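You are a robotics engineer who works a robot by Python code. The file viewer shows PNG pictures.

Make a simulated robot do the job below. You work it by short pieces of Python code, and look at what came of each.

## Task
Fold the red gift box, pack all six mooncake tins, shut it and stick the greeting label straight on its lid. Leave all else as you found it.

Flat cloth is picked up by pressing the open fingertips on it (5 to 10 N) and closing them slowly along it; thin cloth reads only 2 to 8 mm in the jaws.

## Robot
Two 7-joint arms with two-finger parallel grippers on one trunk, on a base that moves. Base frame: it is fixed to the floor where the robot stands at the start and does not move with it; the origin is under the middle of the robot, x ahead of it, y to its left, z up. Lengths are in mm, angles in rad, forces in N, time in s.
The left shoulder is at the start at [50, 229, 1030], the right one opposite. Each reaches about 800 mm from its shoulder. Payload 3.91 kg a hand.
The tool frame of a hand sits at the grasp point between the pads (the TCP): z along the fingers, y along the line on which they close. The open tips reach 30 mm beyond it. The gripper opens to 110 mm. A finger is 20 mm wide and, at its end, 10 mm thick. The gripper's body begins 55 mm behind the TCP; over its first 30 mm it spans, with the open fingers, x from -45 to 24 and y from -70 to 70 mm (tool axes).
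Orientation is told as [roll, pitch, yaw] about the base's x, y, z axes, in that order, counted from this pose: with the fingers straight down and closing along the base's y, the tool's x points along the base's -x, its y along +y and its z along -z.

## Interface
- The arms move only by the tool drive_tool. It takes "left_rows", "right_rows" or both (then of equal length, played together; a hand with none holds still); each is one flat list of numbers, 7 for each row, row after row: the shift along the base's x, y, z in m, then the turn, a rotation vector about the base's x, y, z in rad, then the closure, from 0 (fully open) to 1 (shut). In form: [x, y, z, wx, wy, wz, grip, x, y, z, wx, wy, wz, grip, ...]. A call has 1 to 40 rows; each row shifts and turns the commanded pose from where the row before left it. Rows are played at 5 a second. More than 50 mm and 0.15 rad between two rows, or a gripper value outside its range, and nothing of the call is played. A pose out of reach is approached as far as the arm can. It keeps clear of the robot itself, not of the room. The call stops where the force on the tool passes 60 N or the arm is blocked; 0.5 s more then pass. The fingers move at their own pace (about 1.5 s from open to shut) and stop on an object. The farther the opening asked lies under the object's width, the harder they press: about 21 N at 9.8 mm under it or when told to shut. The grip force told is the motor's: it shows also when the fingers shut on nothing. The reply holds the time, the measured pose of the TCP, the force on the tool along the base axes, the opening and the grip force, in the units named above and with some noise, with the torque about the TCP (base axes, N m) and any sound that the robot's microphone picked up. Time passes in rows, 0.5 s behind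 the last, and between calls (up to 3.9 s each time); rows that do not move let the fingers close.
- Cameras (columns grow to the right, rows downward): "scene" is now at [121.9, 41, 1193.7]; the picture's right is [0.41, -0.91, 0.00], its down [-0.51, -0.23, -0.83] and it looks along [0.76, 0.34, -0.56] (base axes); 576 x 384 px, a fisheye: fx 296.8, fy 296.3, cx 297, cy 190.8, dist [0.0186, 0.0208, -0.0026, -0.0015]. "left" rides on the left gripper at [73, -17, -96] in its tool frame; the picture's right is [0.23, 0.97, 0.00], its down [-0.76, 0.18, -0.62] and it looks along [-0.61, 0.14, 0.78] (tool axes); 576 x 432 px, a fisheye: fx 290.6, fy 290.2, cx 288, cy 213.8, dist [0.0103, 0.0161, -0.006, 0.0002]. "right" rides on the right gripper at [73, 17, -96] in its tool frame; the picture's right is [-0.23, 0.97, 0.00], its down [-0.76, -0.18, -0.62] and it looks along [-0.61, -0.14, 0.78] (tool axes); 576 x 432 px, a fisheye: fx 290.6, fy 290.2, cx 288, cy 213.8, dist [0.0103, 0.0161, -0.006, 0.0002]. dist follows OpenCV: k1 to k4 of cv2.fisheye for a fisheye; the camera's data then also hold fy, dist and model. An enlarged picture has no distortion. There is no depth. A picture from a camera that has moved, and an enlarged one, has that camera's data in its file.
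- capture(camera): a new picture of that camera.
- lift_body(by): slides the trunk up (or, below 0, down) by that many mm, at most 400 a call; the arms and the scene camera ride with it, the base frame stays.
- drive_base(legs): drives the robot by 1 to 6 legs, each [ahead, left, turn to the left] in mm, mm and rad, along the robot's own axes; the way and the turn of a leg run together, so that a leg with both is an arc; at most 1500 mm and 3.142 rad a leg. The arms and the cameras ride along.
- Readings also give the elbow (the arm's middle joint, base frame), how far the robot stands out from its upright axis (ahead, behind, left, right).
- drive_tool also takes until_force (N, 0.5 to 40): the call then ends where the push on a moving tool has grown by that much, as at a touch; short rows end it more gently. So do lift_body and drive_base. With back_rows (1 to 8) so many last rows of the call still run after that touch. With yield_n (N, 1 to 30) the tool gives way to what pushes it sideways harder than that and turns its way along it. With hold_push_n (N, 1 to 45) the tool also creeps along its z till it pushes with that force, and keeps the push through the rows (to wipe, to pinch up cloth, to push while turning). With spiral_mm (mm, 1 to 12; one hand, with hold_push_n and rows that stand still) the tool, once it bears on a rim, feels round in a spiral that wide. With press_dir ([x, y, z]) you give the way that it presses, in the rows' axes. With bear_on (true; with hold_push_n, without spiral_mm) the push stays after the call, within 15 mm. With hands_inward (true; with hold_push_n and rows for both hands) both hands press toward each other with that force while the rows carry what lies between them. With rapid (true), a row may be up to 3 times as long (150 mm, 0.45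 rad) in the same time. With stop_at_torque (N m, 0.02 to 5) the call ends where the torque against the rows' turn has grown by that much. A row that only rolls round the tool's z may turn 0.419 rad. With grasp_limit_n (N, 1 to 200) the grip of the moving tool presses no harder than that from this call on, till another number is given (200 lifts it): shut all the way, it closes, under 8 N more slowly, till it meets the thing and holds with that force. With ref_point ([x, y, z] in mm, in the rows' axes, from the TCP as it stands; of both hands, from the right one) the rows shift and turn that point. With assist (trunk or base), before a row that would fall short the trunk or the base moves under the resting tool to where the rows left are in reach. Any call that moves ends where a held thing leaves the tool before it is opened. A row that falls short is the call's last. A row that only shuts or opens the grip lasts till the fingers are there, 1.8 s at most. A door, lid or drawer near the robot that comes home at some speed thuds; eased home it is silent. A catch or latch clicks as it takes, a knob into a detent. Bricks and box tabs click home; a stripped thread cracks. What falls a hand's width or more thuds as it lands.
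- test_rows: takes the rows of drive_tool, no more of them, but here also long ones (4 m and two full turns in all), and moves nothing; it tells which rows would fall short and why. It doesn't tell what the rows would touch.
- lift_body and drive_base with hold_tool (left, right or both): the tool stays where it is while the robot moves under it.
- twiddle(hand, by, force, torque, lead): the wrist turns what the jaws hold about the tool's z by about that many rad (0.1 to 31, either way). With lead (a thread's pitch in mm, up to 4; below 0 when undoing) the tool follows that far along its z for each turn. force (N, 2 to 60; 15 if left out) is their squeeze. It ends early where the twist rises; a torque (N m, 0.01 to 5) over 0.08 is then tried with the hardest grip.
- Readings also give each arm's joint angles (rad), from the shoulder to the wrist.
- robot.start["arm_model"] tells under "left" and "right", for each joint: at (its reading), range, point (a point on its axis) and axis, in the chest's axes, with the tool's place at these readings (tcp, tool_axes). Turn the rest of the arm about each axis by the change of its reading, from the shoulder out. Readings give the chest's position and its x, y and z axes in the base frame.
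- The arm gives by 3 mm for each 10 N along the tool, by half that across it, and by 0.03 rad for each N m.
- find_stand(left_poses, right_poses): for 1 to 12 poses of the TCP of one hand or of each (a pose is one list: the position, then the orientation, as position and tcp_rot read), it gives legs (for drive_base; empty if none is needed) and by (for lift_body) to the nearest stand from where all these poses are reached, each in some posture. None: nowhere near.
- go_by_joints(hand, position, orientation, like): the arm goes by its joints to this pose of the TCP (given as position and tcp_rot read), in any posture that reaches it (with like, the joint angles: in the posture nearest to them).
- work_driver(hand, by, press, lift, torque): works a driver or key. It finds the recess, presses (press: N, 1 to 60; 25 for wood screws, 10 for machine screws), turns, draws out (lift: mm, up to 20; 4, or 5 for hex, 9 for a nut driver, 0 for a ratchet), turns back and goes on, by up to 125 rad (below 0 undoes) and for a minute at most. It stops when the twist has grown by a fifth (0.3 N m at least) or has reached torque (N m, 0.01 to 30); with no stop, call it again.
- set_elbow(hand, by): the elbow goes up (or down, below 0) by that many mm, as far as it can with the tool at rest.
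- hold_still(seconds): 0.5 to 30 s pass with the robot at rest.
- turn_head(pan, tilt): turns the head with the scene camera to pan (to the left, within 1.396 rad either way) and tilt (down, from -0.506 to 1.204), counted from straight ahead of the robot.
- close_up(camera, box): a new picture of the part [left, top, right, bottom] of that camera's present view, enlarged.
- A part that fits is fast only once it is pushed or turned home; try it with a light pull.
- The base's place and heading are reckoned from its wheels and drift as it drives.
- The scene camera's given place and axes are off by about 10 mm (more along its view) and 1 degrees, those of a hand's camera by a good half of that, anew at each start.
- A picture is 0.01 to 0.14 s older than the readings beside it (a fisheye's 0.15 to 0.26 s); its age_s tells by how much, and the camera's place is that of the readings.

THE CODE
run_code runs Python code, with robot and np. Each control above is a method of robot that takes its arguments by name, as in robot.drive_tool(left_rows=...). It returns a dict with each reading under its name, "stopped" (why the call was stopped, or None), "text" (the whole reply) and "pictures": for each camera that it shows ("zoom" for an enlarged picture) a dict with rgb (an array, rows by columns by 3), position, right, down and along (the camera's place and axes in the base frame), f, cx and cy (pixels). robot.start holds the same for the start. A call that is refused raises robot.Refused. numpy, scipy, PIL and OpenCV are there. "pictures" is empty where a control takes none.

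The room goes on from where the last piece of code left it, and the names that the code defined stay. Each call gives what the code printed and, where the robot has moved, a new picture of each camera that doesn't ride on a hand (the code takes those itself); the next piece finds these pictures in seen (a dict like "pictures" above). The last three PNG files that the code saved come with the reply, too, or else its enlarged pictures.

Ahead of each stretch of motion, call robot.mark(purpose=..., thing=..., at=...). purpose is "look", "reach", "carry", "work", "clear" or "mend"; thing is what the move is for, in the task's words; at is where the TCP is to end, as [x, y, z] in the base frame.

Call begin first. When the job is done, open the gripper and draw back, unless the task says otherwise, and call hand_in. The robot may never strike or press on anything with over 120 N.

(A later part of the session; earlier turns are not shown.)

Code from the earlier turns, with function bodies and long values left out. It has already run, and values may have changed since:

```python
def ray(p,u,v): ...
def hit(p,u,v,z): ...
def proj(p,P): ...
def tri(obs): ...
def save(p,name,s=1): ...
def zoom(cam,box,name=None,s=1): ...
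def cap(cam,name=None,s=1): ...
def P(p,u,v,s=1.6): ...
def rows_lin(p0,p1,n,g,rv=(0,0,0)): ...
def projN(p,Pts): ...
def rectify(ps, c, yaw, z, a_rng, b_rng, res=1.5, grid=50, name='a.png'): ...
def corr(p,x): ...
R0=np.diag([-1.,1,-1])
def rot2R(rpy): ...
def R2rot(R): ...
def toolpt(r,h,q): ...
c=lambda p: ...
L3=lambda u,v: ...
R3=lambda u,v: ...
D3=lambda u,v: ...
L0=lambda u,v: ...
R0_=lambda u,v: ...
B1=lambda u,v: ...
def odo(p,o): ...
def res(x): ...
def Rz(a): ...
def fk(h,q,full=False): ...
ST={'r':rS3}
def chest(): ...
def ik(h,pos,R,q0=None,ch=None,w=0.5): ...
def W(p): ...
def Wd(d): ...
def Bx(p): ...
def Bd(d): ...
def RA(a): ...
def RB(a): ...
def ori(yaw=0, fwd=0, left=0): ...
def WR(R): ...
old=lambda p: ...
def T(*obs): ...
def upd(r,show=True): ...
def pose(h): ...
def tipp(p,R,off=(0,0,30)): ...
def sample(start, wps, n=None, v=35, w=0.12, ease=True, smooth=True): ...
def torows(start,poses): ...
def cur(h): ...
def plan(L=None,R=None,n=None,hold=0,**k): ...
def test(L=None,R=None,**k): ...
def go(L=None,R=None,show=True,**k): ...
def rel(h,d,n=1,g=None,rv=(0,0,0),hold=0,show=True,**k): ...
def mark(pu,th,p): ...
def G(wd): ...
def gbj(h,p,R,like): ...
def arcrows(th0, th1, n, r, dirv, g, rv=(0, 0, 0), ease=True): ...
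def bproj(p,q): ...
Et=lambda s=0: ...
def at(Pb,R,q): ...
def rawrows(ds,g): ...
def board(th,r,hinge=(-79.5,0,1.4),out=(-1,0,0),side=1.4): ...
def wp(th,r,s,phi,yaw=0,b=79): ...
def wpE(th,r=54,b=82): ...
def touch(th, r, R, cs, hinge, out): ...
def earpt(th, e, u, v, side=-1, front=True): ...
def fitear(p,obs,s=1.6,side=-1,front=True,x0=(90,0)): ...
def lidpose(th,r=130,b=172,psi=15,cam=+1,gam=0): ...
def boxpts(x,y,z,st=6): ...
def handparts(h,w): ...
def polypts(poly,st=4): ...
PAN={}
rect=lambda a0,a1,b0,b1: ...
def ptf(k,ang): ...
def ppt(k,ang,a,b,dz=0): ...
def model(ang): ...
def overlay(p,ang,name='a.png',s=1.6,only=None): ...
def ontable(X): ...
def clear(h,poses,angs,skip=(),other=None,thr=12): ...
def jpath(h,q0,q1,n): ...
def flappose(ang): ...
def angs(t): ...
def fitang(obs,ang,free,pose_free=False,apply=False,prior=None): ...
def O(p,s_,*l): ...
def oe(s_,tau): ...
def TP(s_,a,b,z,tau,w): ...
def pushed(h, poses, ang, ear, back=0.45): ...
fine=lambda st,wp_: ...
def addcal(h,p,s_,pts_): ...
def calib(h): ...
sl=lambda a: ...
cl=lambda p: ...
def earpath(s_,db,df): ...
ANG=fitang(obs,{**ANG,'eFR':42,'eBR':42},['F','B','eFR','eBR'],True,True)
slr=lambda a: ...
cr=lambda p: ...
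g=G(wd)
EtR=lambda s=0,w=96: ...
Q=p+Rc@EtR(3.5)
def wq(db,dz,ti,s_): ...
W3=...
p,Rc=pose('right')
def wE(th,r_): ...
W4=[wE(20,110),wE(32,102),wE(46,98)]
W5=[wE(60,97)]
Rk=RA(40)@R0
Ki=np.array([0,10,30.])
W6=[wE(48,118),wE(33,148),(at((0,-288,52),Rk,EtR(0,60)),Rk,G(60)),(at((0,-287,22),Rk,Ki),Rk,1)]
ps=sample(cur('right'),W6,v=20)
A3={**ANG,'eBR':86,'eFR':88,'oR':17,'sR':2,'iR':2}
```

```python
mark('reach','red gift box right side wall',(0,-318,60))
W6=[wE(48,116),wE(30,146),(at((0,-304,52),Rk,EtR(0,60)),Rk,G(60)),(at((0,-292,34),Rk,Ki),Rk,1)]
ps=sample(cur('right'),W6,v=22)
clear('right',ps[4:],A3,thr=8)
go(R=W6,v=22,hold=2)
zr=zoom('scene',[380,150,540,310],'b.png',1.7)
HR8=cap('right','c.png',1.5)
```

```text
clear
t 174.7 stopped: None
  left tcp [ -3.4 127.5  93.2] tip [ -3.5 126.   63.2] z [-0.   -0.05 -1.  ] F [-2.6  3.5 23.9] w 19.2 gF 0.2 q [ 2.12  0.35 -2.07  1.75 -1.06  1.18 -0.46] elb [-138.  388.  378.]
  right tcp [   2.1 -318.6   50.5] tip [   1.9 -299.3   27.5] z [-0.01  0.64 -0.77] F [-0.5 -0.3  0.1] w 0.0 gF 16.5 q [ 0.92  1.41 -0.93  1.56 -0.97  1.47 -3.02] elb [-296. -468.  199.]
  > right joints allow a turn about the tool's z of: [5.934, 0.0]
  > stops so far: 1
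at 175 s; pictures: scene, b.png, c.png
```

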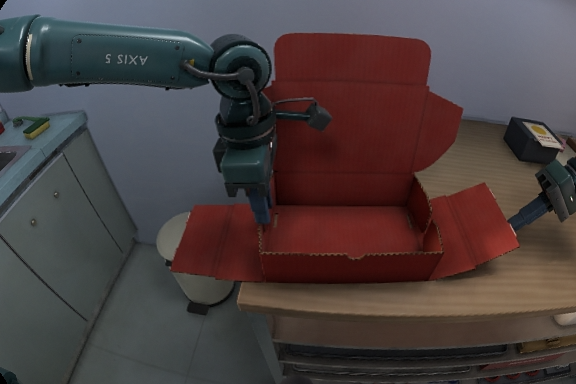

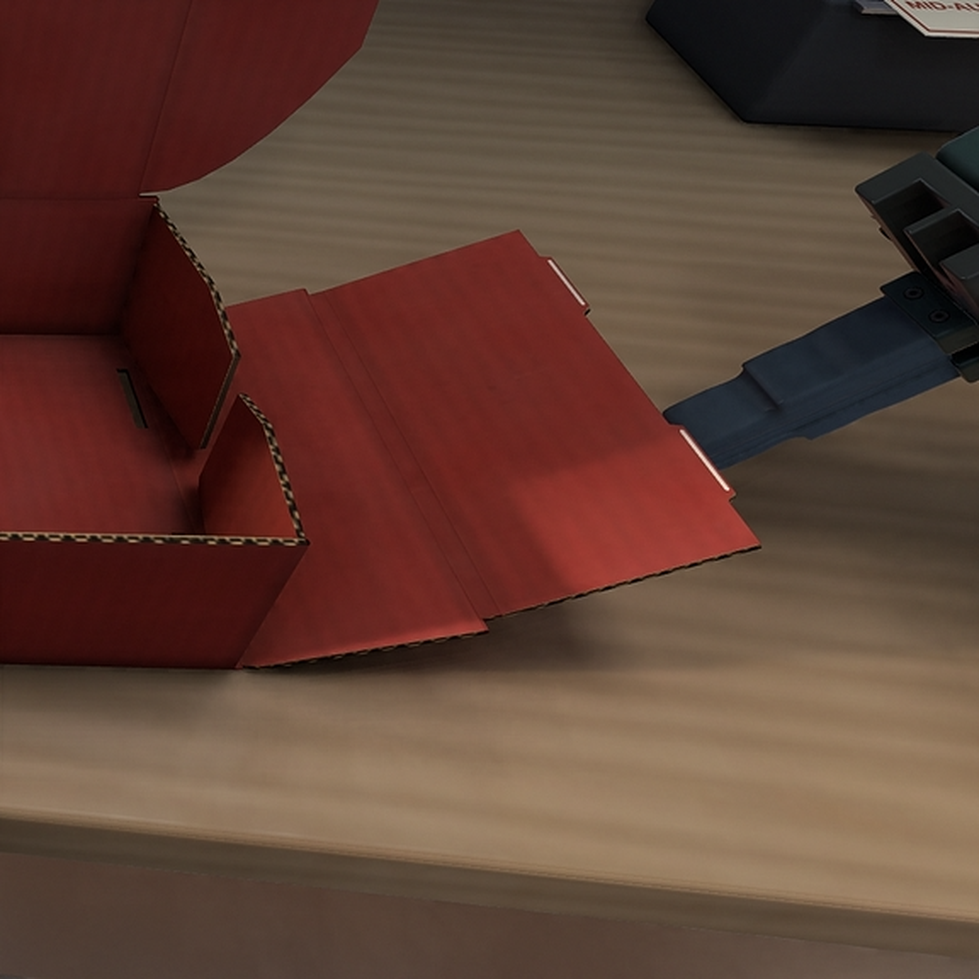

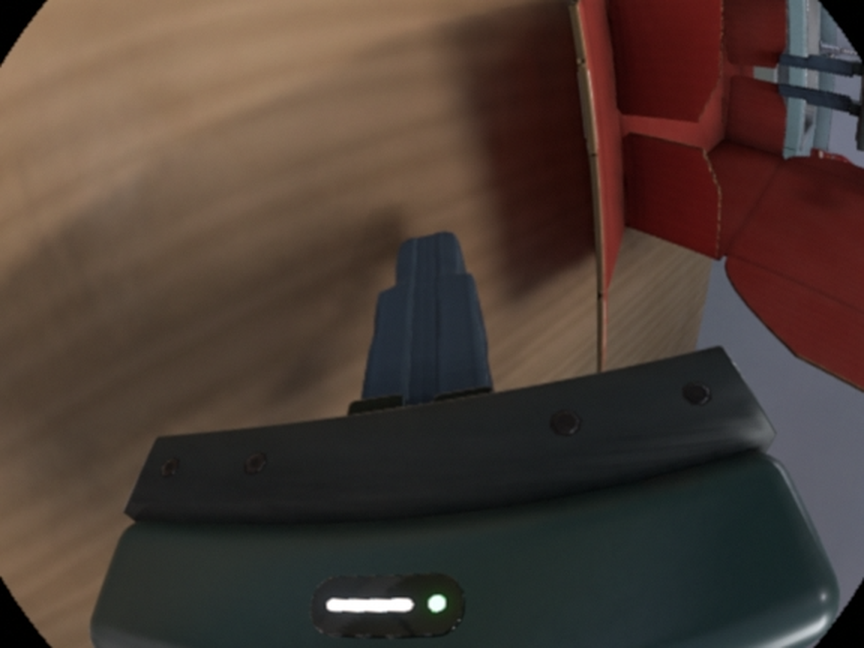

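```python
SS=cap('scene')
obs=O(zr,1.7,('iR',-73.5,-276,1.4,761,546),('iR',73.5,-276,1.4,519,230),('oR',-80.5,-198,1.4,488,630),('oR',80.5,-198,1.4,306,290),('base',58.3,-115.3,1.4,117,369),('F',-152.5,-121.5,0,305,542),('B',152.5,-121.5,1.4,158,198),('eFR',-135.5,-196.5,0,242,397),('eBR',135.5,-196.5,0,237,355))
obs+=O(SS,1,('iL',-73.5,276,1.4,172,272),('iL',73.5,276,1.4,193,206))
ANG=fitang(obs,{**ANG,'eBR':83,'eFR':83,'oR':22},['oR','iR','eBR','eFR','F','B'],True,True)
def wing(sd,o,phi): 
    n_='L' if sd>0 else 'R';return {**ANG,'o'+n_:o,'s'+n_:phi/2,'i'+n_:phi/2,'eF'+n_:90 if o>60 else ANG['eF'+n_],'eB'+n_:90 if o>60 else ANG['eB'+n_]}
def rollpose(sd,o,phi,r_,tau,w=None,gap=0.5):
    # the inner finger touches the inner wall's outer face at r_ from its crease
    n_='L' if sd>0 else 'R';A=wing(sd,o,phi);R=RA(-sd*tau)@R0
    X=ppt('i'+n_,A,0,sd*(205+r_),-1.4);nin=ptf('i'+n_,A)[0][:,2]
    def place(w):
        cw=np.array([[0,-sd*y,30] for y in(w/2,w/2+10)])@R.T;d=cw@nin
        wt=np.exp((d-d.max())/1.0);q=(wt[:,None]*cw).sum(0)/wt.sum();q=q+nin*(d.max()-q@nin)
        return X-q
    if w is None:
        w=50
        for _ in range(30):
            e=sd*(place(w)+R@[0,sd*w/2,30])[1]-(125.9+gap);w-=e*0.8
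    return place(w),R,G(w)
def S1(sd): return [rollpose(sd,36,6,36,42,0),rollpose(sd,52,8,40,40,0),rollpose(sd,70,10,46,35,0),rollpose(sd,89,14,52,28,0),rollpose(sd,90,35,53,26,24),rollpose(sd,90,60,53,24,52),rollpose(sd,90,88,53,20,64)]
W7=[(at((0,-240,34),RA(43)@R0,Ki),RA(43)@R0,1)]+S1(-1)
for w_ in W7: print(w_[0].round(1),round(110*(1-w_[2]),1))
for ph,ta in((105,15),(120,9),(135,4),(150,0),(165,0),(180,0)):
    w_=rollpose(-1,90,ph,52,ta);print(ph,w_[0].round(1),round(110*(1-w_[2]),1))
As=[wing(-1,*x) for x in[(24,4),(36,6),(52,8),(70,10),(89,14),(90,35),(90,60),(90,88)]]
clear('right',W7,As,other=cur('left'),thr=8)
test(R=W7,v=16);
```

```text
{'oR': 21.8, 'iR': 9.6, 'eBR': 81.6, 'eFR': 82.5, 'F': 90.0, 'B': 85.6, 'da': 0.0, 'db': -0.6, 'mrad': -2.1} [ 1. -1.  1.  1. -2.  1. -2.  0. -1.  1.  1. -1.  0.  3.  0. -2. -0. -1.
 -2. -1.  1.  0.]
[   0.  -267.8   49.1] 0
[   0.  -244.6   87.7] 0.0
[   0.  -221.8  115.6] 0.0
[   0.  -186.2  141.1] 0.0
[   0.  -137.6  154.6] 0.0
[   0.  -126.   143.2] 24.0
[   0.  -118.6  122.7] 52.0
[   0.  -107.5  100.4] 64.0
105 [   0.  -105.2   88.3] 60.0
120 [   0.  -104.3   79. ] 54.4
135 [   0.  -105.4   70.1] 46.2
150 [   0.  -108.5   62.4] 35.9
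165 [   0.  -114.6   55.9] 23.7
180 [   0.  -121.2   52.9] 10.3
   ('f+', 'iR') rows 0 - 7 min (1, 0.3)
   ('f-', 'iR') rows 1 - 4 min (1, 6.3)
   ('f-', 'eFR') rows 7 - 7 min (7, 4.5)
   ('f-', 'eBR') rows 7 - 7 min (7, 4.5)
   ('f-', 'oR') rows 7 - 7 min (7, 2.1)
   ('f-', 'sR') rows 7 - 7 min (7, 5.9)
20 rows: every row is in reach
at 175 s; pictures: scene
```

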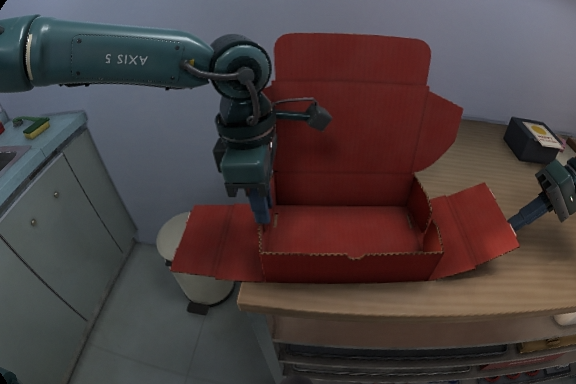

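```python
mark('work','red gift box right side wall',(0,-121,53))
def S1(sd): return [rollpose(sd,36,6,36,42,0),rollpose(sd,52,8,40,40,0),rollpose(sd,70,10,46,35,0),rollpose(sd,89,14,52,28,16),rollpose(sd,90,35,53,26,46),rollpose(sd,90,58,53,24,70)]
W7=[(at((0,-240,34),RA(43)@R0,Ki),RA(43)@R0,1)]+S1(-1)
go(R=W7,v=16,hold=2)
zr=zoom('scene',[340,130,520,310],'b.png',1.7)
HR8=cap('right','c.png',1.5)
HL20=cap('left','a.png',1.5)
```

```text
t 178.8 stopped: None
  left tcp [ -3.6 128.3  93. ] tip [ -3.6 126.8  63. ] z [-0.   -0.05 -1.  ] F [-2.   3.  22.8] w 19.1 gF 0.1 q [ 2.12  0.35 -2.07  1.75 -1.06  1.18 -0.46] elb [-139.  388.  378.]
  right tcp [   0.8 -128.6  120.5] tip [   1.1 -116.5   93.1] z [ 0.01  0.4  -0.91] F [ 0.5 -2.4  0.8] w 69.1 gF 0.1 q [ 1.25  1.01 -0.96  1.94 -1.36  1.6  -2.16] elb [-186. -416.  184.]
  > right joints allow a turn about the tool's z of: [5.236, -0.873]
  > stops so far: 1
at 179 s; pictures: scene, b.png, c.png, a.png
```

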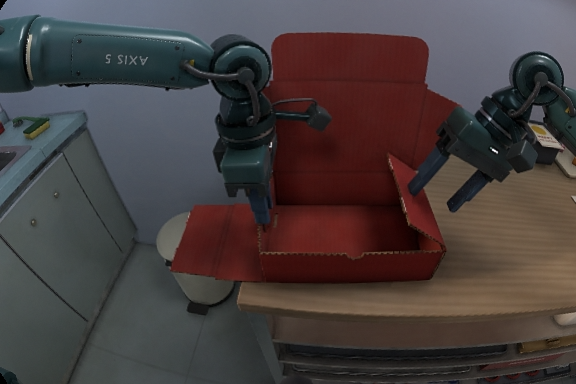

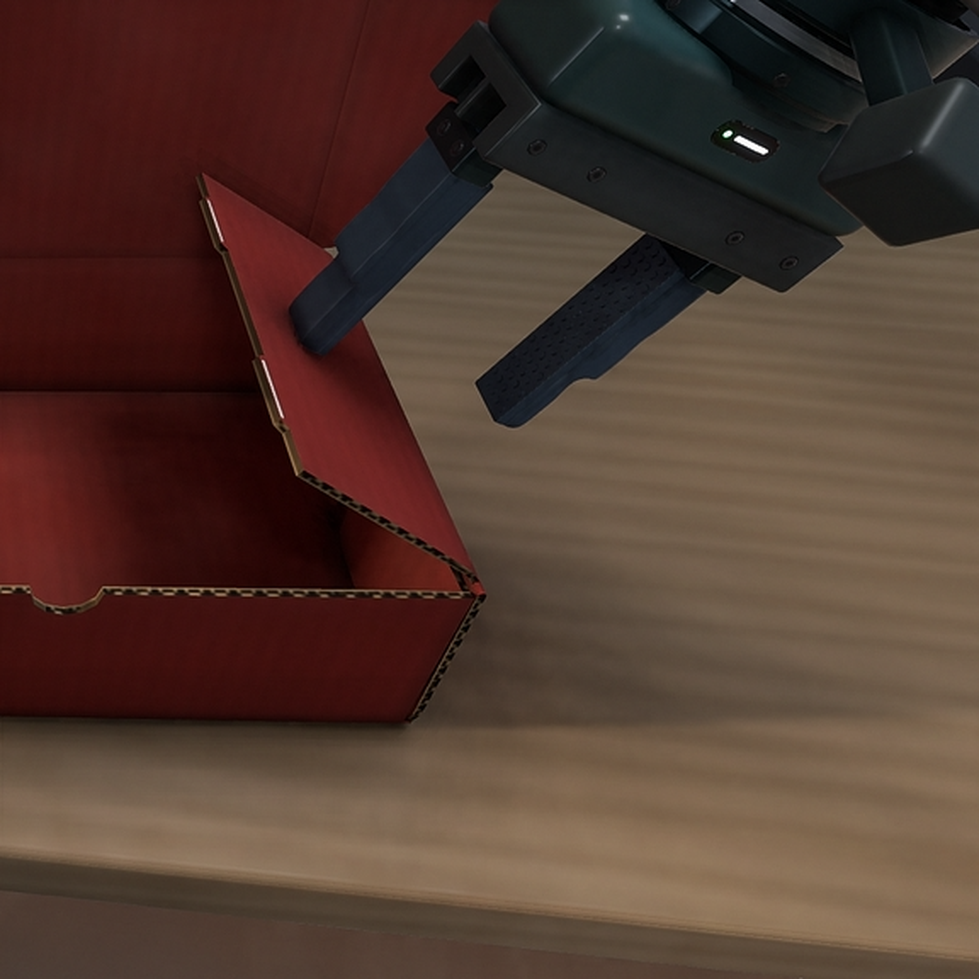

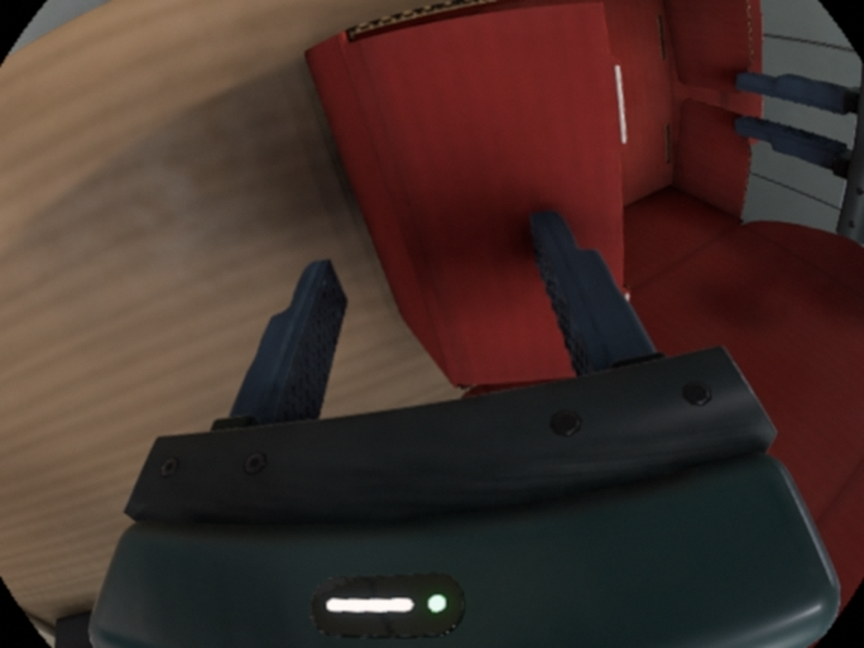

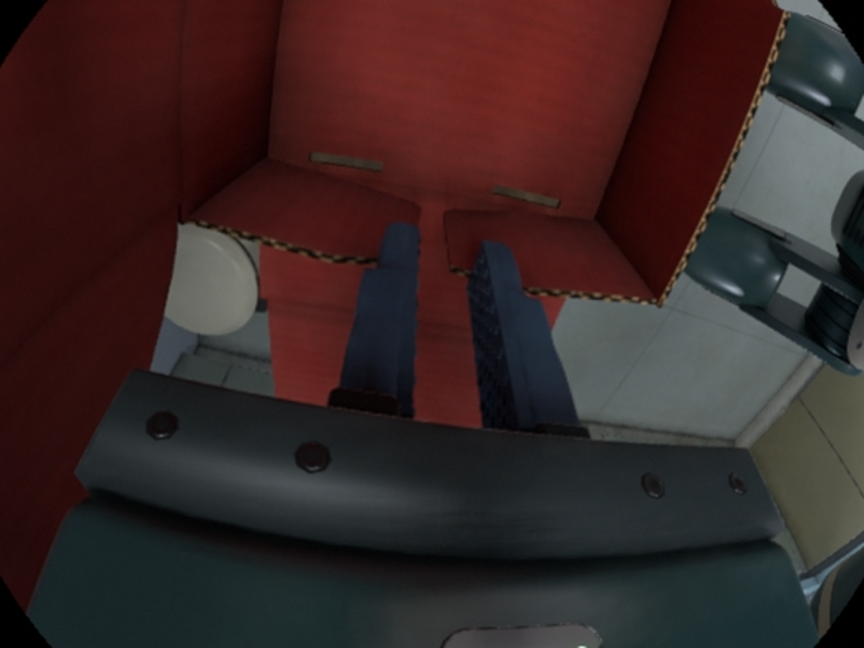

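```python
import inspect
p=cap('scene','a.png',1.6)
z=zoom('scene',[200,90,440,250],'b.png')
r_=cap('right','c.png',1.4)
upd(ST['r'])
print(PAN)
```

```text
t 178.8 stopped: None
  left tcp [ -3.6 128.3  93. ] tip [ -3.6 126.8  63. ] z [-0.   -0.05 -1.  ] F [-2.   3.  22.8] w 19.1 gF 0.1 q [ 2.12  0.35 -2.07  1.75 -1.06  1.18 -0.46] elb [-139.  388.  378.]
  right tcp [   0.8 -128.6  120.5] tip [   1.1 -116.5   93.1] z [ 0.01  0.4  -0.91] F [ 0.5 -2.4  0.8] w 69.1 gF 0.1 q [ 1.25  1.01 -0.96  1.94 -1.36  1.6  -2.16] elb [-186. -416.  184.]
  > right joints allow a turn about the tool's z of: [5.236, -0.873]
  > stops so far: 1
{'base': (None, None, None, [(-79.5, -124.5), (79.5, -124.5), (79.5, 124.5), (-79.5, 124.5)]), 'F': ('base', (-79.5, 0), (0, 1, 0), [(-152.5, -121.5), (-79.5, -121.5), (-79.5, 121.5), (-152.5, 121.5)]), 'B': ('base', (79.5, 0), (0, -1, 0), [(79.5, -121.5), (152.5, -121.5), (152.5, 121.5), (79.5, 121.5)]), 'lid': ('B', (152.5, 0), (0, -1, 0), [(152.5, -113), (308, -113), (308, 113), (152.5, 113)]), 'tuck': ('lid', (308, 0), (0, -1, 0), [(308, -108), (360, -108), (372, -102), (376, -90), (376, 90), (372, 102), (360, 108), (308, 108)]), 'eFL': ('F', (0, 121.5), (1, 0, 0), [(-83, 121.5), (-83, 193), (-87, 196.5), (-135.5, 196.5), (-148, 171), (-151, 121.5)]), 'eBL': ('B', (0, 121.5), (1, 0, 0), [(83, 121.5), (83, 193), (87, 196.5), (135.5, 196.5), (148, 171), (151, 121.5)]), 'oL': ('base', (0, 124.5), (1, 0, 0), [(-80.5, 124.5), (80.5, 124.5), (80.5, 198), (-80.5, 198)]), 'sL': ('oL', (0, 198), (1, 0, 0), [(-76.5, 198), (76.5, 198), (76.5, 205), (-76.5, 205)]), 'iL': ('sL', (0, 205), (1, 0, 0), [(-76.5, 205), (76.5, 205), (73.5, 276), (58, 276), (56, 279), (28, 279), (26, 276), (-26, 276), (-28, 279), (-56, 279), (-58, 276), (-73.5, 276)]), 'fL': ('lid',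 (0, 113), (1, 0, 0), [(156, 113), (157, 122), (165, 136), (180, 151), (200, 165), (220, 177), (280, 177), (301, 113)]), 'eFR': ('F', (0, -121.5), (-1, 0, 0), [(-83, -121.5), (-83, -193), (-87, -196.5), (-135.5, -196.5), (-148, -171), (-151, -121.5)]), 'eBR': ('B', (0, -121.5), (-1, 0, 0), [(83, -121.5), (83, -193), (87, -196.5), (135.5, -196.5), (148, -171), (151, -121.5)]), 'oR': ('base', (0, -124.5), (-1, 0, 0), [(-80.5, -124.5), (80.5, -124.5), (80.5, -198), (-80.5, -198)]), 'sR': ('oR', (0, -198), (-1, 0, 0), [(-76.5, -198), (76.5, -198), (76.5, -205), (-76.5, -205)]), 'iR': ('sR', (0, -205), (-1, 0, 0), [(-76.5, -205), (76.5, -205), (73.5, -276), (58, -276), (56, -279), (28, -279), (26, -276), (-26, -276), (-28, -279), (-56, -279), (-58, -276), (-73.5, -276)]), 'fR': ('lid', (0, -113), (-1, 0, 0), [(156, -113), (157, -122), (165, -136), (180, -151), (200, -165), (220, -177), (280, -177), (301, -113)])}
at 179 s; pictures: a.png, b.png, c.png
```

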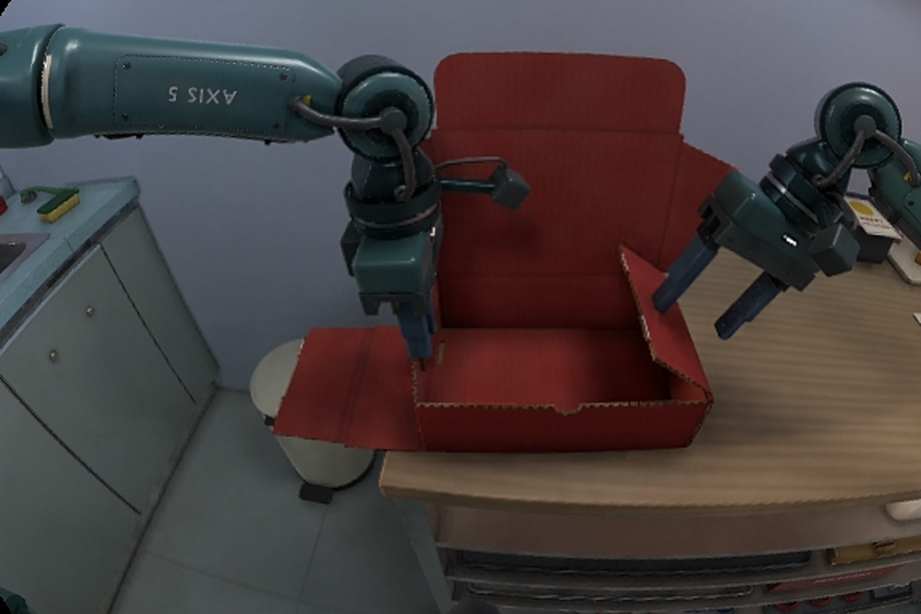

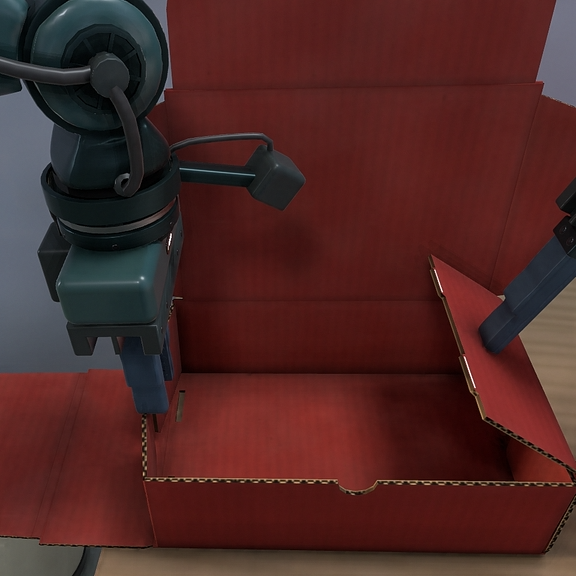

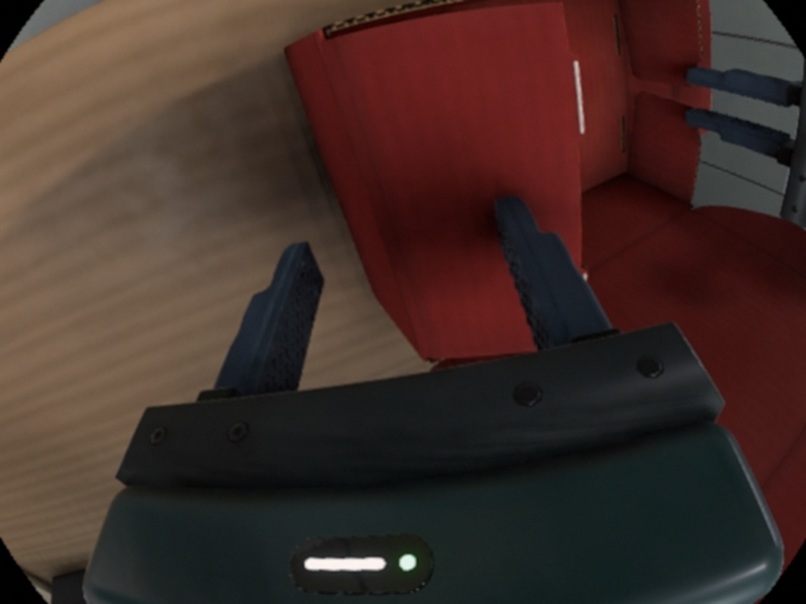

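```python
S2=lambda sd:[rollpose(sd,90,88,53,20,80)]+[rollpose(sd,90,ph,52,ta) for ph,ta in zip((105,120,135,150,165,180),(15,9,4,0,0,0))]
for q in S2(-1): print(q[0].round(1),(q[0]+q[1]@[0,0,30]).round(1),round(110*(1-q[2]),1))
test(R=S2(-1))
clear('right',S2(-1),[wing(-1,90,ph) for ph in (88,105,120,135,150,165,180)],other=cur('left'))
```

```text
[   0.  -115.    97.7] [   0.  -104.7   69.5] 80.0
[   0.  -105.2   88.3] [  0.  -97.4  59.3] 60.0
[   0.  -104.3   79. ] [  0.  -99.6  49.4] 54.4
[   0.  -105.4   70.1] [   0.  -103.3   40.2] 46.2
[   0.  -108.5   62.4] [   0.  -108.5   32.4] 35.9
[   0.  -114.6   55.9] [   0.  -114.6   25.9] 23.7
[   0.  -121.2   52.9] [   0.  -121.2   22.9] 10.3
6 rows: every row is in reach
   ('f+', 'iR') rows 0 - 6 min (6, 0.1)
   ('f-', 'eFR') rows 1 - 6 min (4, 3.5)
   ('f-', 'eBR') rows 1 - 6 min (5, 3.5)
   ('f-', 'oR') rows 1 - 6 min (4, 0.6)
   ('f-', 'sR') rows 1 - 6 min (5, 0.8)
   ('f-', 'iR') rows 2 - 6 min (4, 7.3)
   ('f+', 'eFR') rows 6 - 6 min (6, 4.0)
   ('f+', 'eBR') rows 6 - 6 min (6, 4.0)
   ('f+', 'oR') rows 6 - 6 min (6, 7.0)
   ('f+', 'sR') rows 6 - 6 min (6, 1.0)
at 179 s; pictures: scene
```

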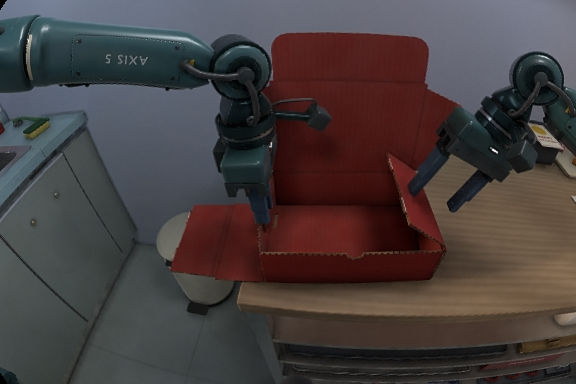

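```python
s=S2(-1)
mark('work','right inner wall of the gift box',s[4][0])
r=go(R=s[:5],v=8,w=0.06,hold=2,until_force=15)
p=cap('scene');z=zoom('scene',[330,130,480,290],'b.png');r_=cap('right','c.png',1.4);l_=cap('left','a.png',1.4)
```

```text
t 182.2 stopped: None
  left tcp [ -3.7 128.5  93.1] tip [ -3.7 127.1  63.1] z [-0.   -0.05 -1.  ] F [-2.   1.8 22.7] w 19.5 gF 0.1 q [ 2.12  0.35 -2.08  1.75 -1.06  1.18 -0.46] elb [-139.  390.  378.]
  right tcp [  -2.2 -107.8   63.4] tip [  -2.3 -107.7   33.4] z [-0.  0. -1.] F [0.2 1.9 1.3] w 36.3 gF 1.7 q [ 1.36  0.81 -1.24  1.95 -1.64  1.78 -1.98] elb [-136. -369.  189.]
  > right joints allow a turn about the tool's z of: [4.887, -0.873]
  > stops so far: 1
at 182 s; pictures: scene, b.png, c.png, a.png
```

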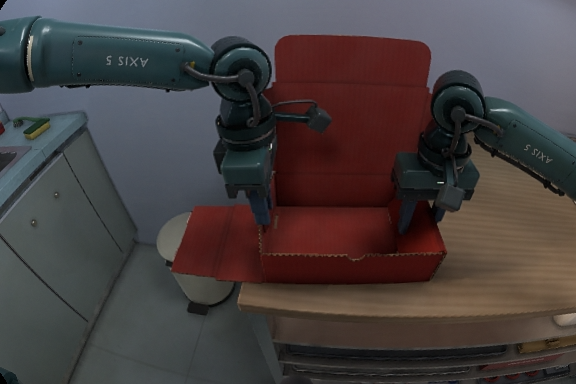

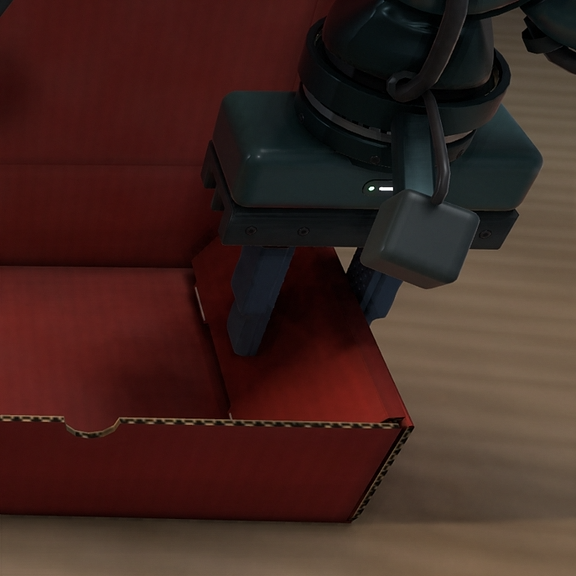

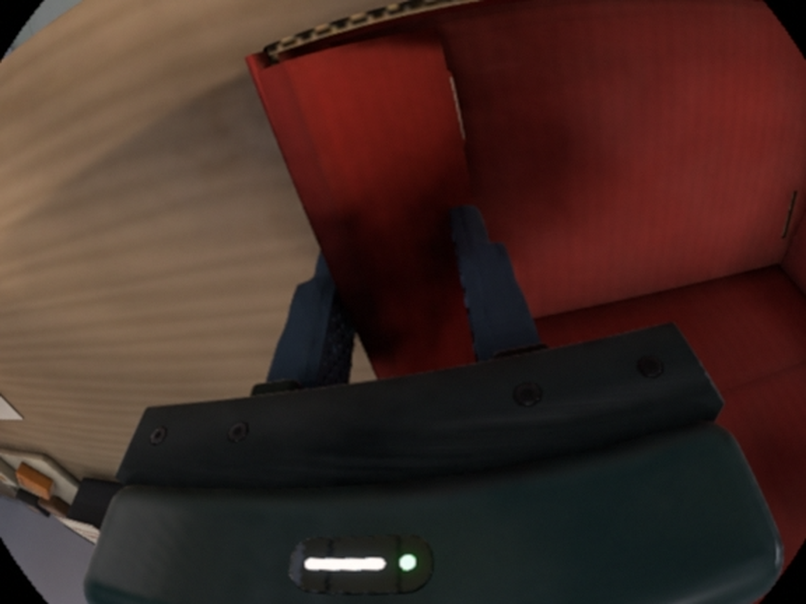

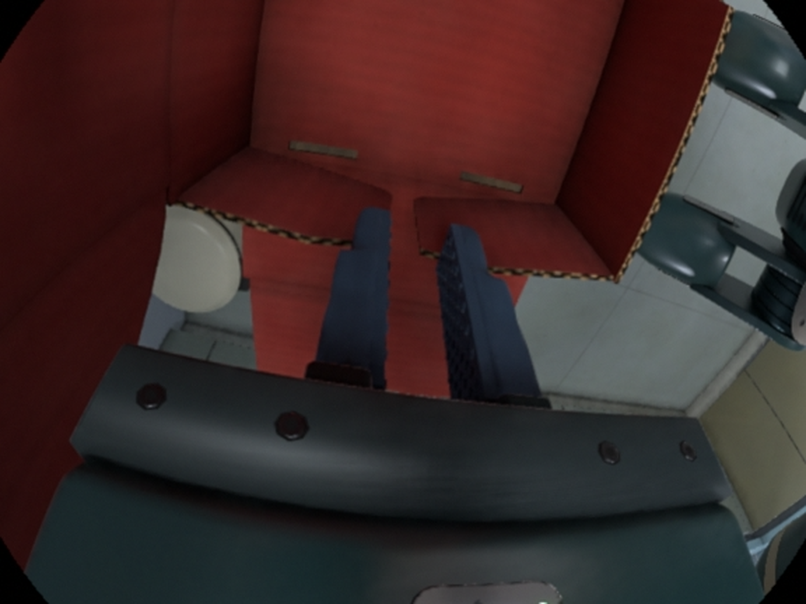

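```python
mark('work','right inner wall of the gift box',s[6][0])
r=go(R=s[5:],v=4,w=0.06,hold=2,until_force=15)
p=cap('scene');z=zoom('scene',[330,130,480,290],'b.png');r_=cap('right','c.png',1.4)
```

```text
t 184.0 stopped: stopped in row 6 (right hand): the force on the tool changed by as much as was asked; the commanded pose now lies on the row's line, as far along as the tool got
  left tcp [ -3.1 129.1  92.2] tip [ -3.2 127.7  62.2] z [-0.   -0.05 -1.  ] F [-1.4  4.1 20.1] w 20.2 gF 0.1 q [ 2.12  0.35 -2.08  1.75 -1.06  1.18 -0.46] elb [-136.  391.  376.]
  right tcp [   0.3 -116.8   56.6] tip [   0.3 -116.4   26.6] z [-0.    0.01 -1.  ] F [-0.8 -6.1  4.4] w 22.3 gF 19.2 q [ 1.34  0.83 -1.24  1.95 -1.64  1.77 -2.01] elb [-141. -375.  183.]
  > right joints allow a turn about the tool's z of: [4.887, -0.873]
  > stops so far: 1
  > stopped in row 6 (right hand): the force on the tool changed by as much as was asked; the commanded pose now lies on the row's line, as far along as the tool got
at 184 s; pictures: scene, b.png, c.png
```

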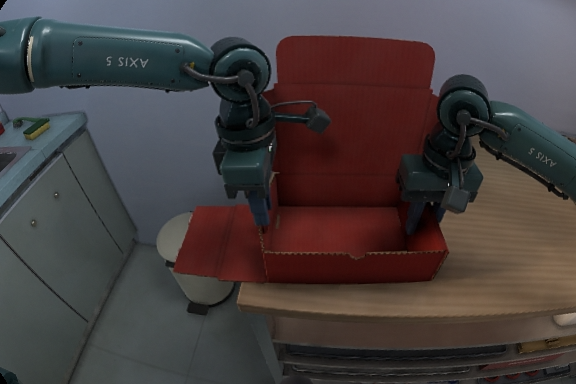

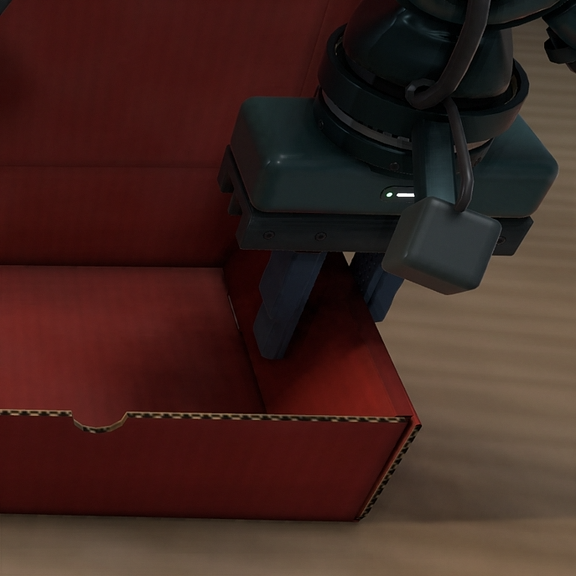

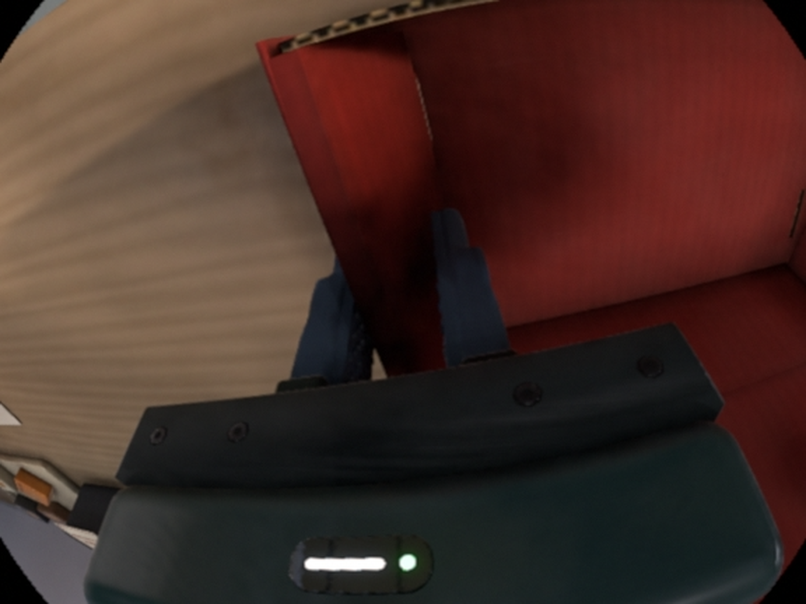

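```python
z=zoom('scene',[385,200,455,270],'b.png',1.4);z2=zoom('right',[170,0,370,200],'c.png',1.5);z3=zoom('left',[0,0,576,432],'a.png',1.0)
upd(robot.hold_still(seconds=0.5)) if False else None
```

```text
at 184 s; pictures: b.png, c.png, a.png
```

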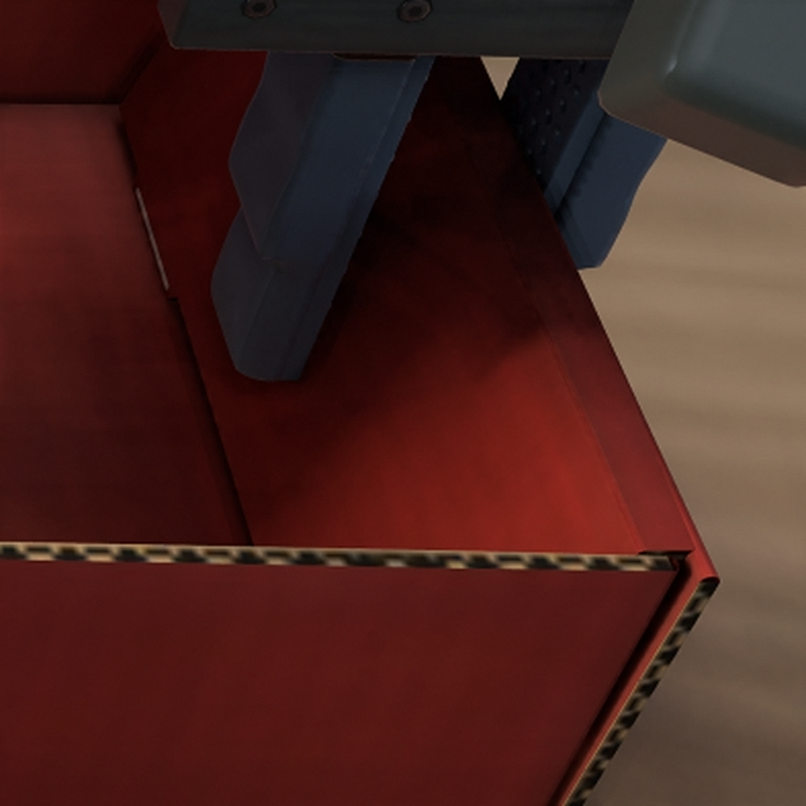

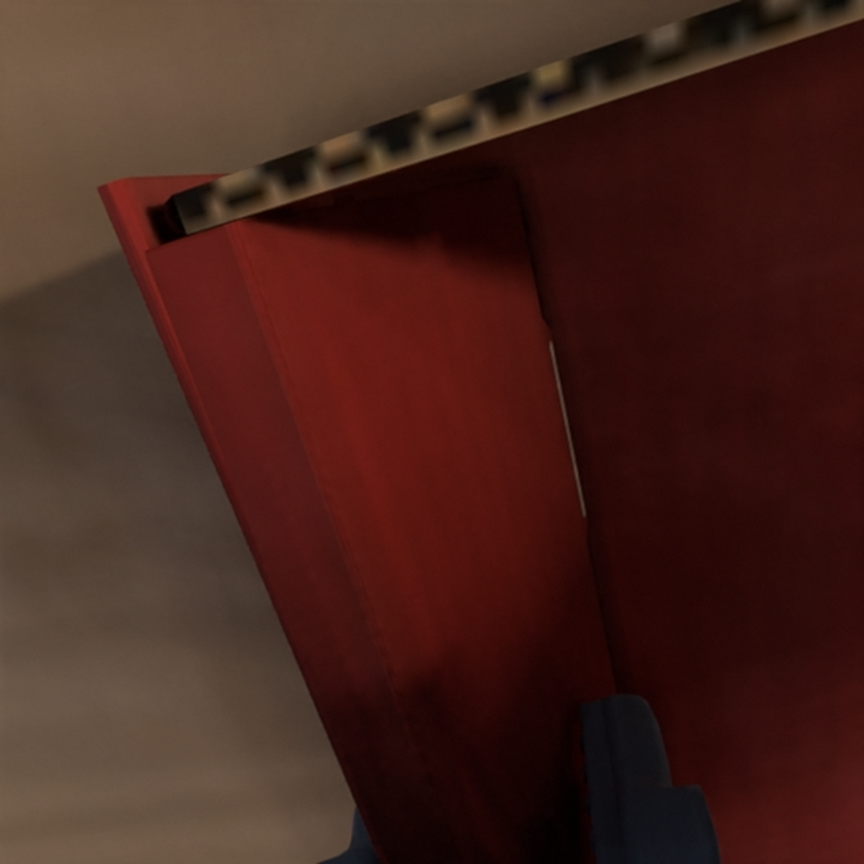

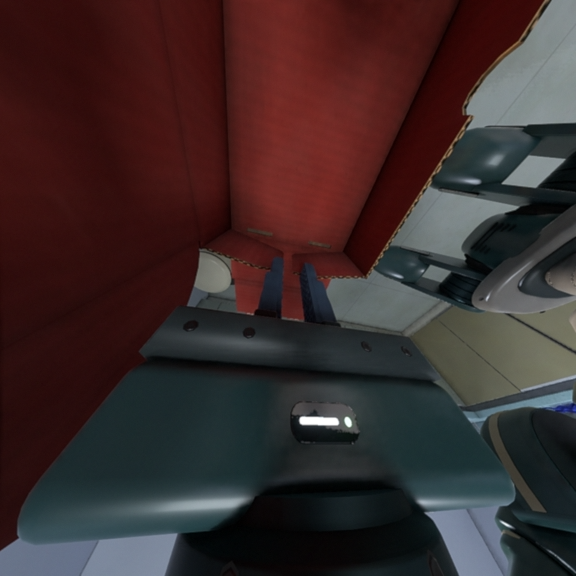

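```python
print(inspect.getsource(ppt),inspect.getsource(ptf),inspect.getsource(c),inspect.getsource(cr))
z2c=cr(z2);z2c['cam']='right'
ob=O(z2c,1.5,('oR',-80.5,-198,-1.4,100,187),('sR',-76.5,-198,-1.4,148,252),('sR',-76.5,-205,-1.4,232,222),('iR',-73.5,-276,-1.4,517,175),('iR',-58,-276,-1.4,541,318),('iR',-56,-279,-1.4,552,342),('iR',-28,-279,-1.4,585,517))
ob+=O(z,1.4,('oR',-80.5,-198,-1.4,719,580),('sR',-76.5,-205,-1.4,640,552),('sR',-76.5,-198,-1.4,692,551),('iR',56,-279,-1.4,137,188),('iR',28,-279,-1.4,166,290),('iR',73.5,-276,-1.4,120,103))
A=fitang(ob,wing(-1,90,165),['oR','sR','iR'],pose_free=True)
for k,a,b in(('oR',0,-198),('iR',0,-205),('iR',0,-276),('iR',40,-279)): print(k,b,ppt(k,A,a,b,0).round(1))
```

```text
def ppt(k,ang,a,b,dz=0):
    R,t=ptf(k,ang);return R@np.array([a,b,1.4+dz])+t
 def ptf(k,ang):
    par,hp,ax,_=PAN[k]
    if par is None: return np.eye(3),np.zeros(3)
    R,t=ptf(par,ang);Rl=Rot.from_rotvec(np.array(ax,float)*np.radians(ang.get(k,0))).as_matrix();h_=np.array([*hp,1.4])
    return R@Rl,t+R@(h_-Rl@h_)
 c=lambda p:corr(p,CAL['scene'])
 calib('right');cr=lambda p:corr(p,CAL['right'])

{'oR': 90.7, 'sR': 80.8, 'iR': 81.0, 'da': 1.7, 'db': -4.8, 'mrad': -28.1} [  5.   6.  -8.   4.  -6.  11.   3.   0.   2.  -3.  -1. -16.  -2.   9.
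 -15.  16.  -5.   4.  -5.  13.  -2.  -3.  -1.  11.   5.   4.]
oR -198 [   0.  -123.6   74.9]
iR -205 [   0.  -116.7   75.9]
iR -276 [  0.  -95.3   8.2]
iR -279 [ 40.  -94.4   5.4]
at 184 s; pictures: none, as the robot has not moved
```

```python
mark('work','right inner wall of the gift box',(0,-118,41))
r=rel('right',(0,-1.5,-15),n=5,g=1.0,hold=3,until_force=25)
z=zoom('scene',[385,200,455,270],'b.png',1.4);z2=zoom('right',[170,0,370,200],'c.png',1.5)
```

```text
t 185.5 stopped: stopped in row 5 (right hand): the force on the tool changed by as much as was asked; the commanded pose now lies on the row's line, as far along as the tool got
  left tcp [ -3.3 129.5  91.8] tip [ -3.5 128.   61.8] z [-0.01 -0.05 -1.  ] F [-2.   3.7 25.3] w 20.2 gF 0.0 q [ 2.11  0.35 -2.08  1.75 -1.06  1.18 -0.46] elb [-138.  388.  375.]
  right tcp [   0.4 -115.3   56.1] tip [   0.4 -115.1   26.1] z [ 0.    0.01 -1.  ] F [-0.7 -1.4  1.4] w 21.9 gF 18.3 q [ 1.34  0.83 -1.24  1.95 -1.65  1.77 -2.  ] elb [-142. -374.  184.]
  > right joints allow a turn about the tool's z of: [5.061, -0.873]
  > stops so far: 1
  > stopped in row 5 (right hand): the force on the tool changed by as much as was asked; the commanded pose now lies on the row's line, as far along as the tool got
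at 186 s; pictures: scene, b.png, c.png
```

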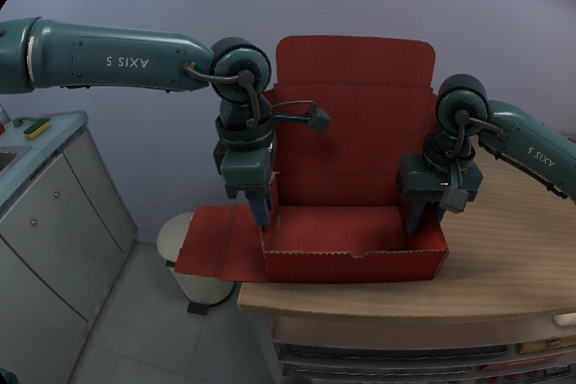

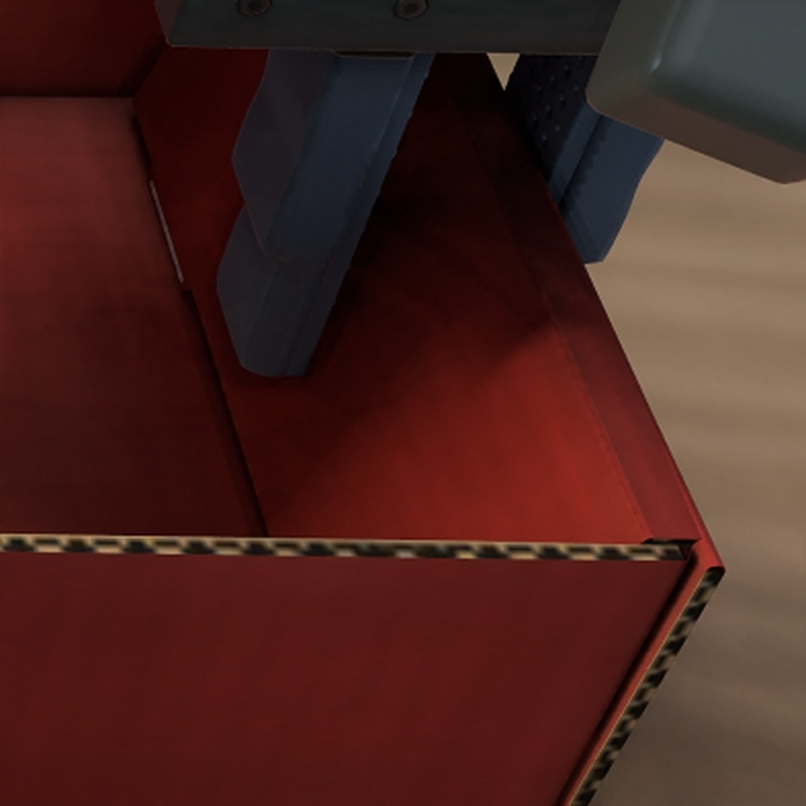

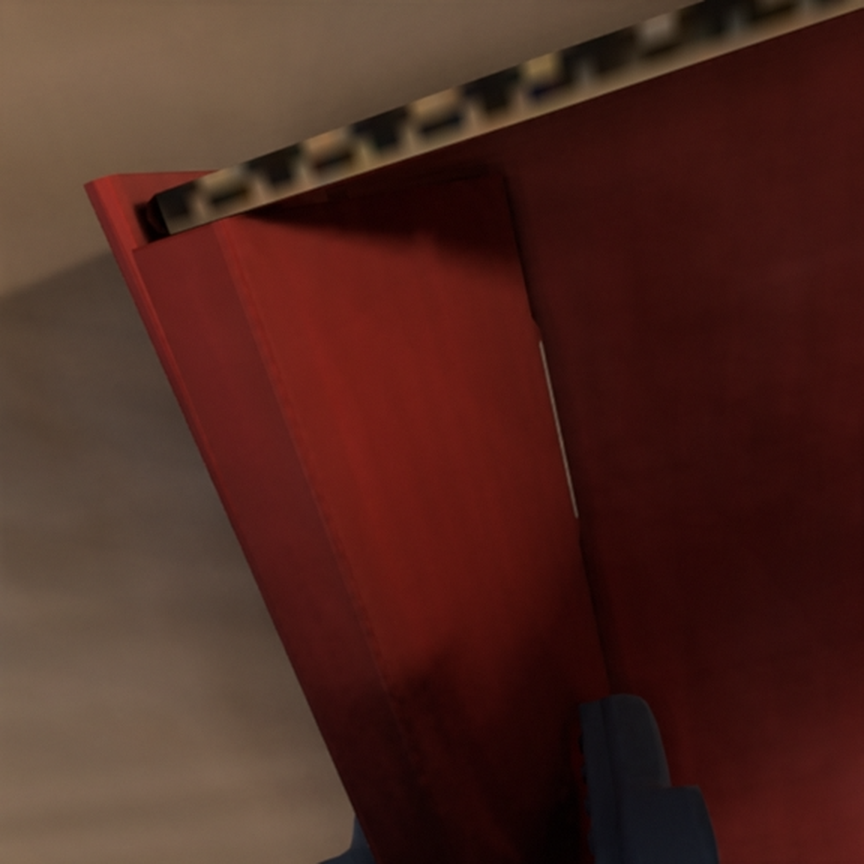

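```python
z=zoom('scene',[165,110,465,300],'b.png',1.6)
overlay(c(z),{**wing(-1,90,165),'B':88},'a.png',1.6,only=['base','F','B','oL','sL','iL','lid','oR','sR','iR'])
```

```text
at 186 s; pictures: b.png, a.png
```

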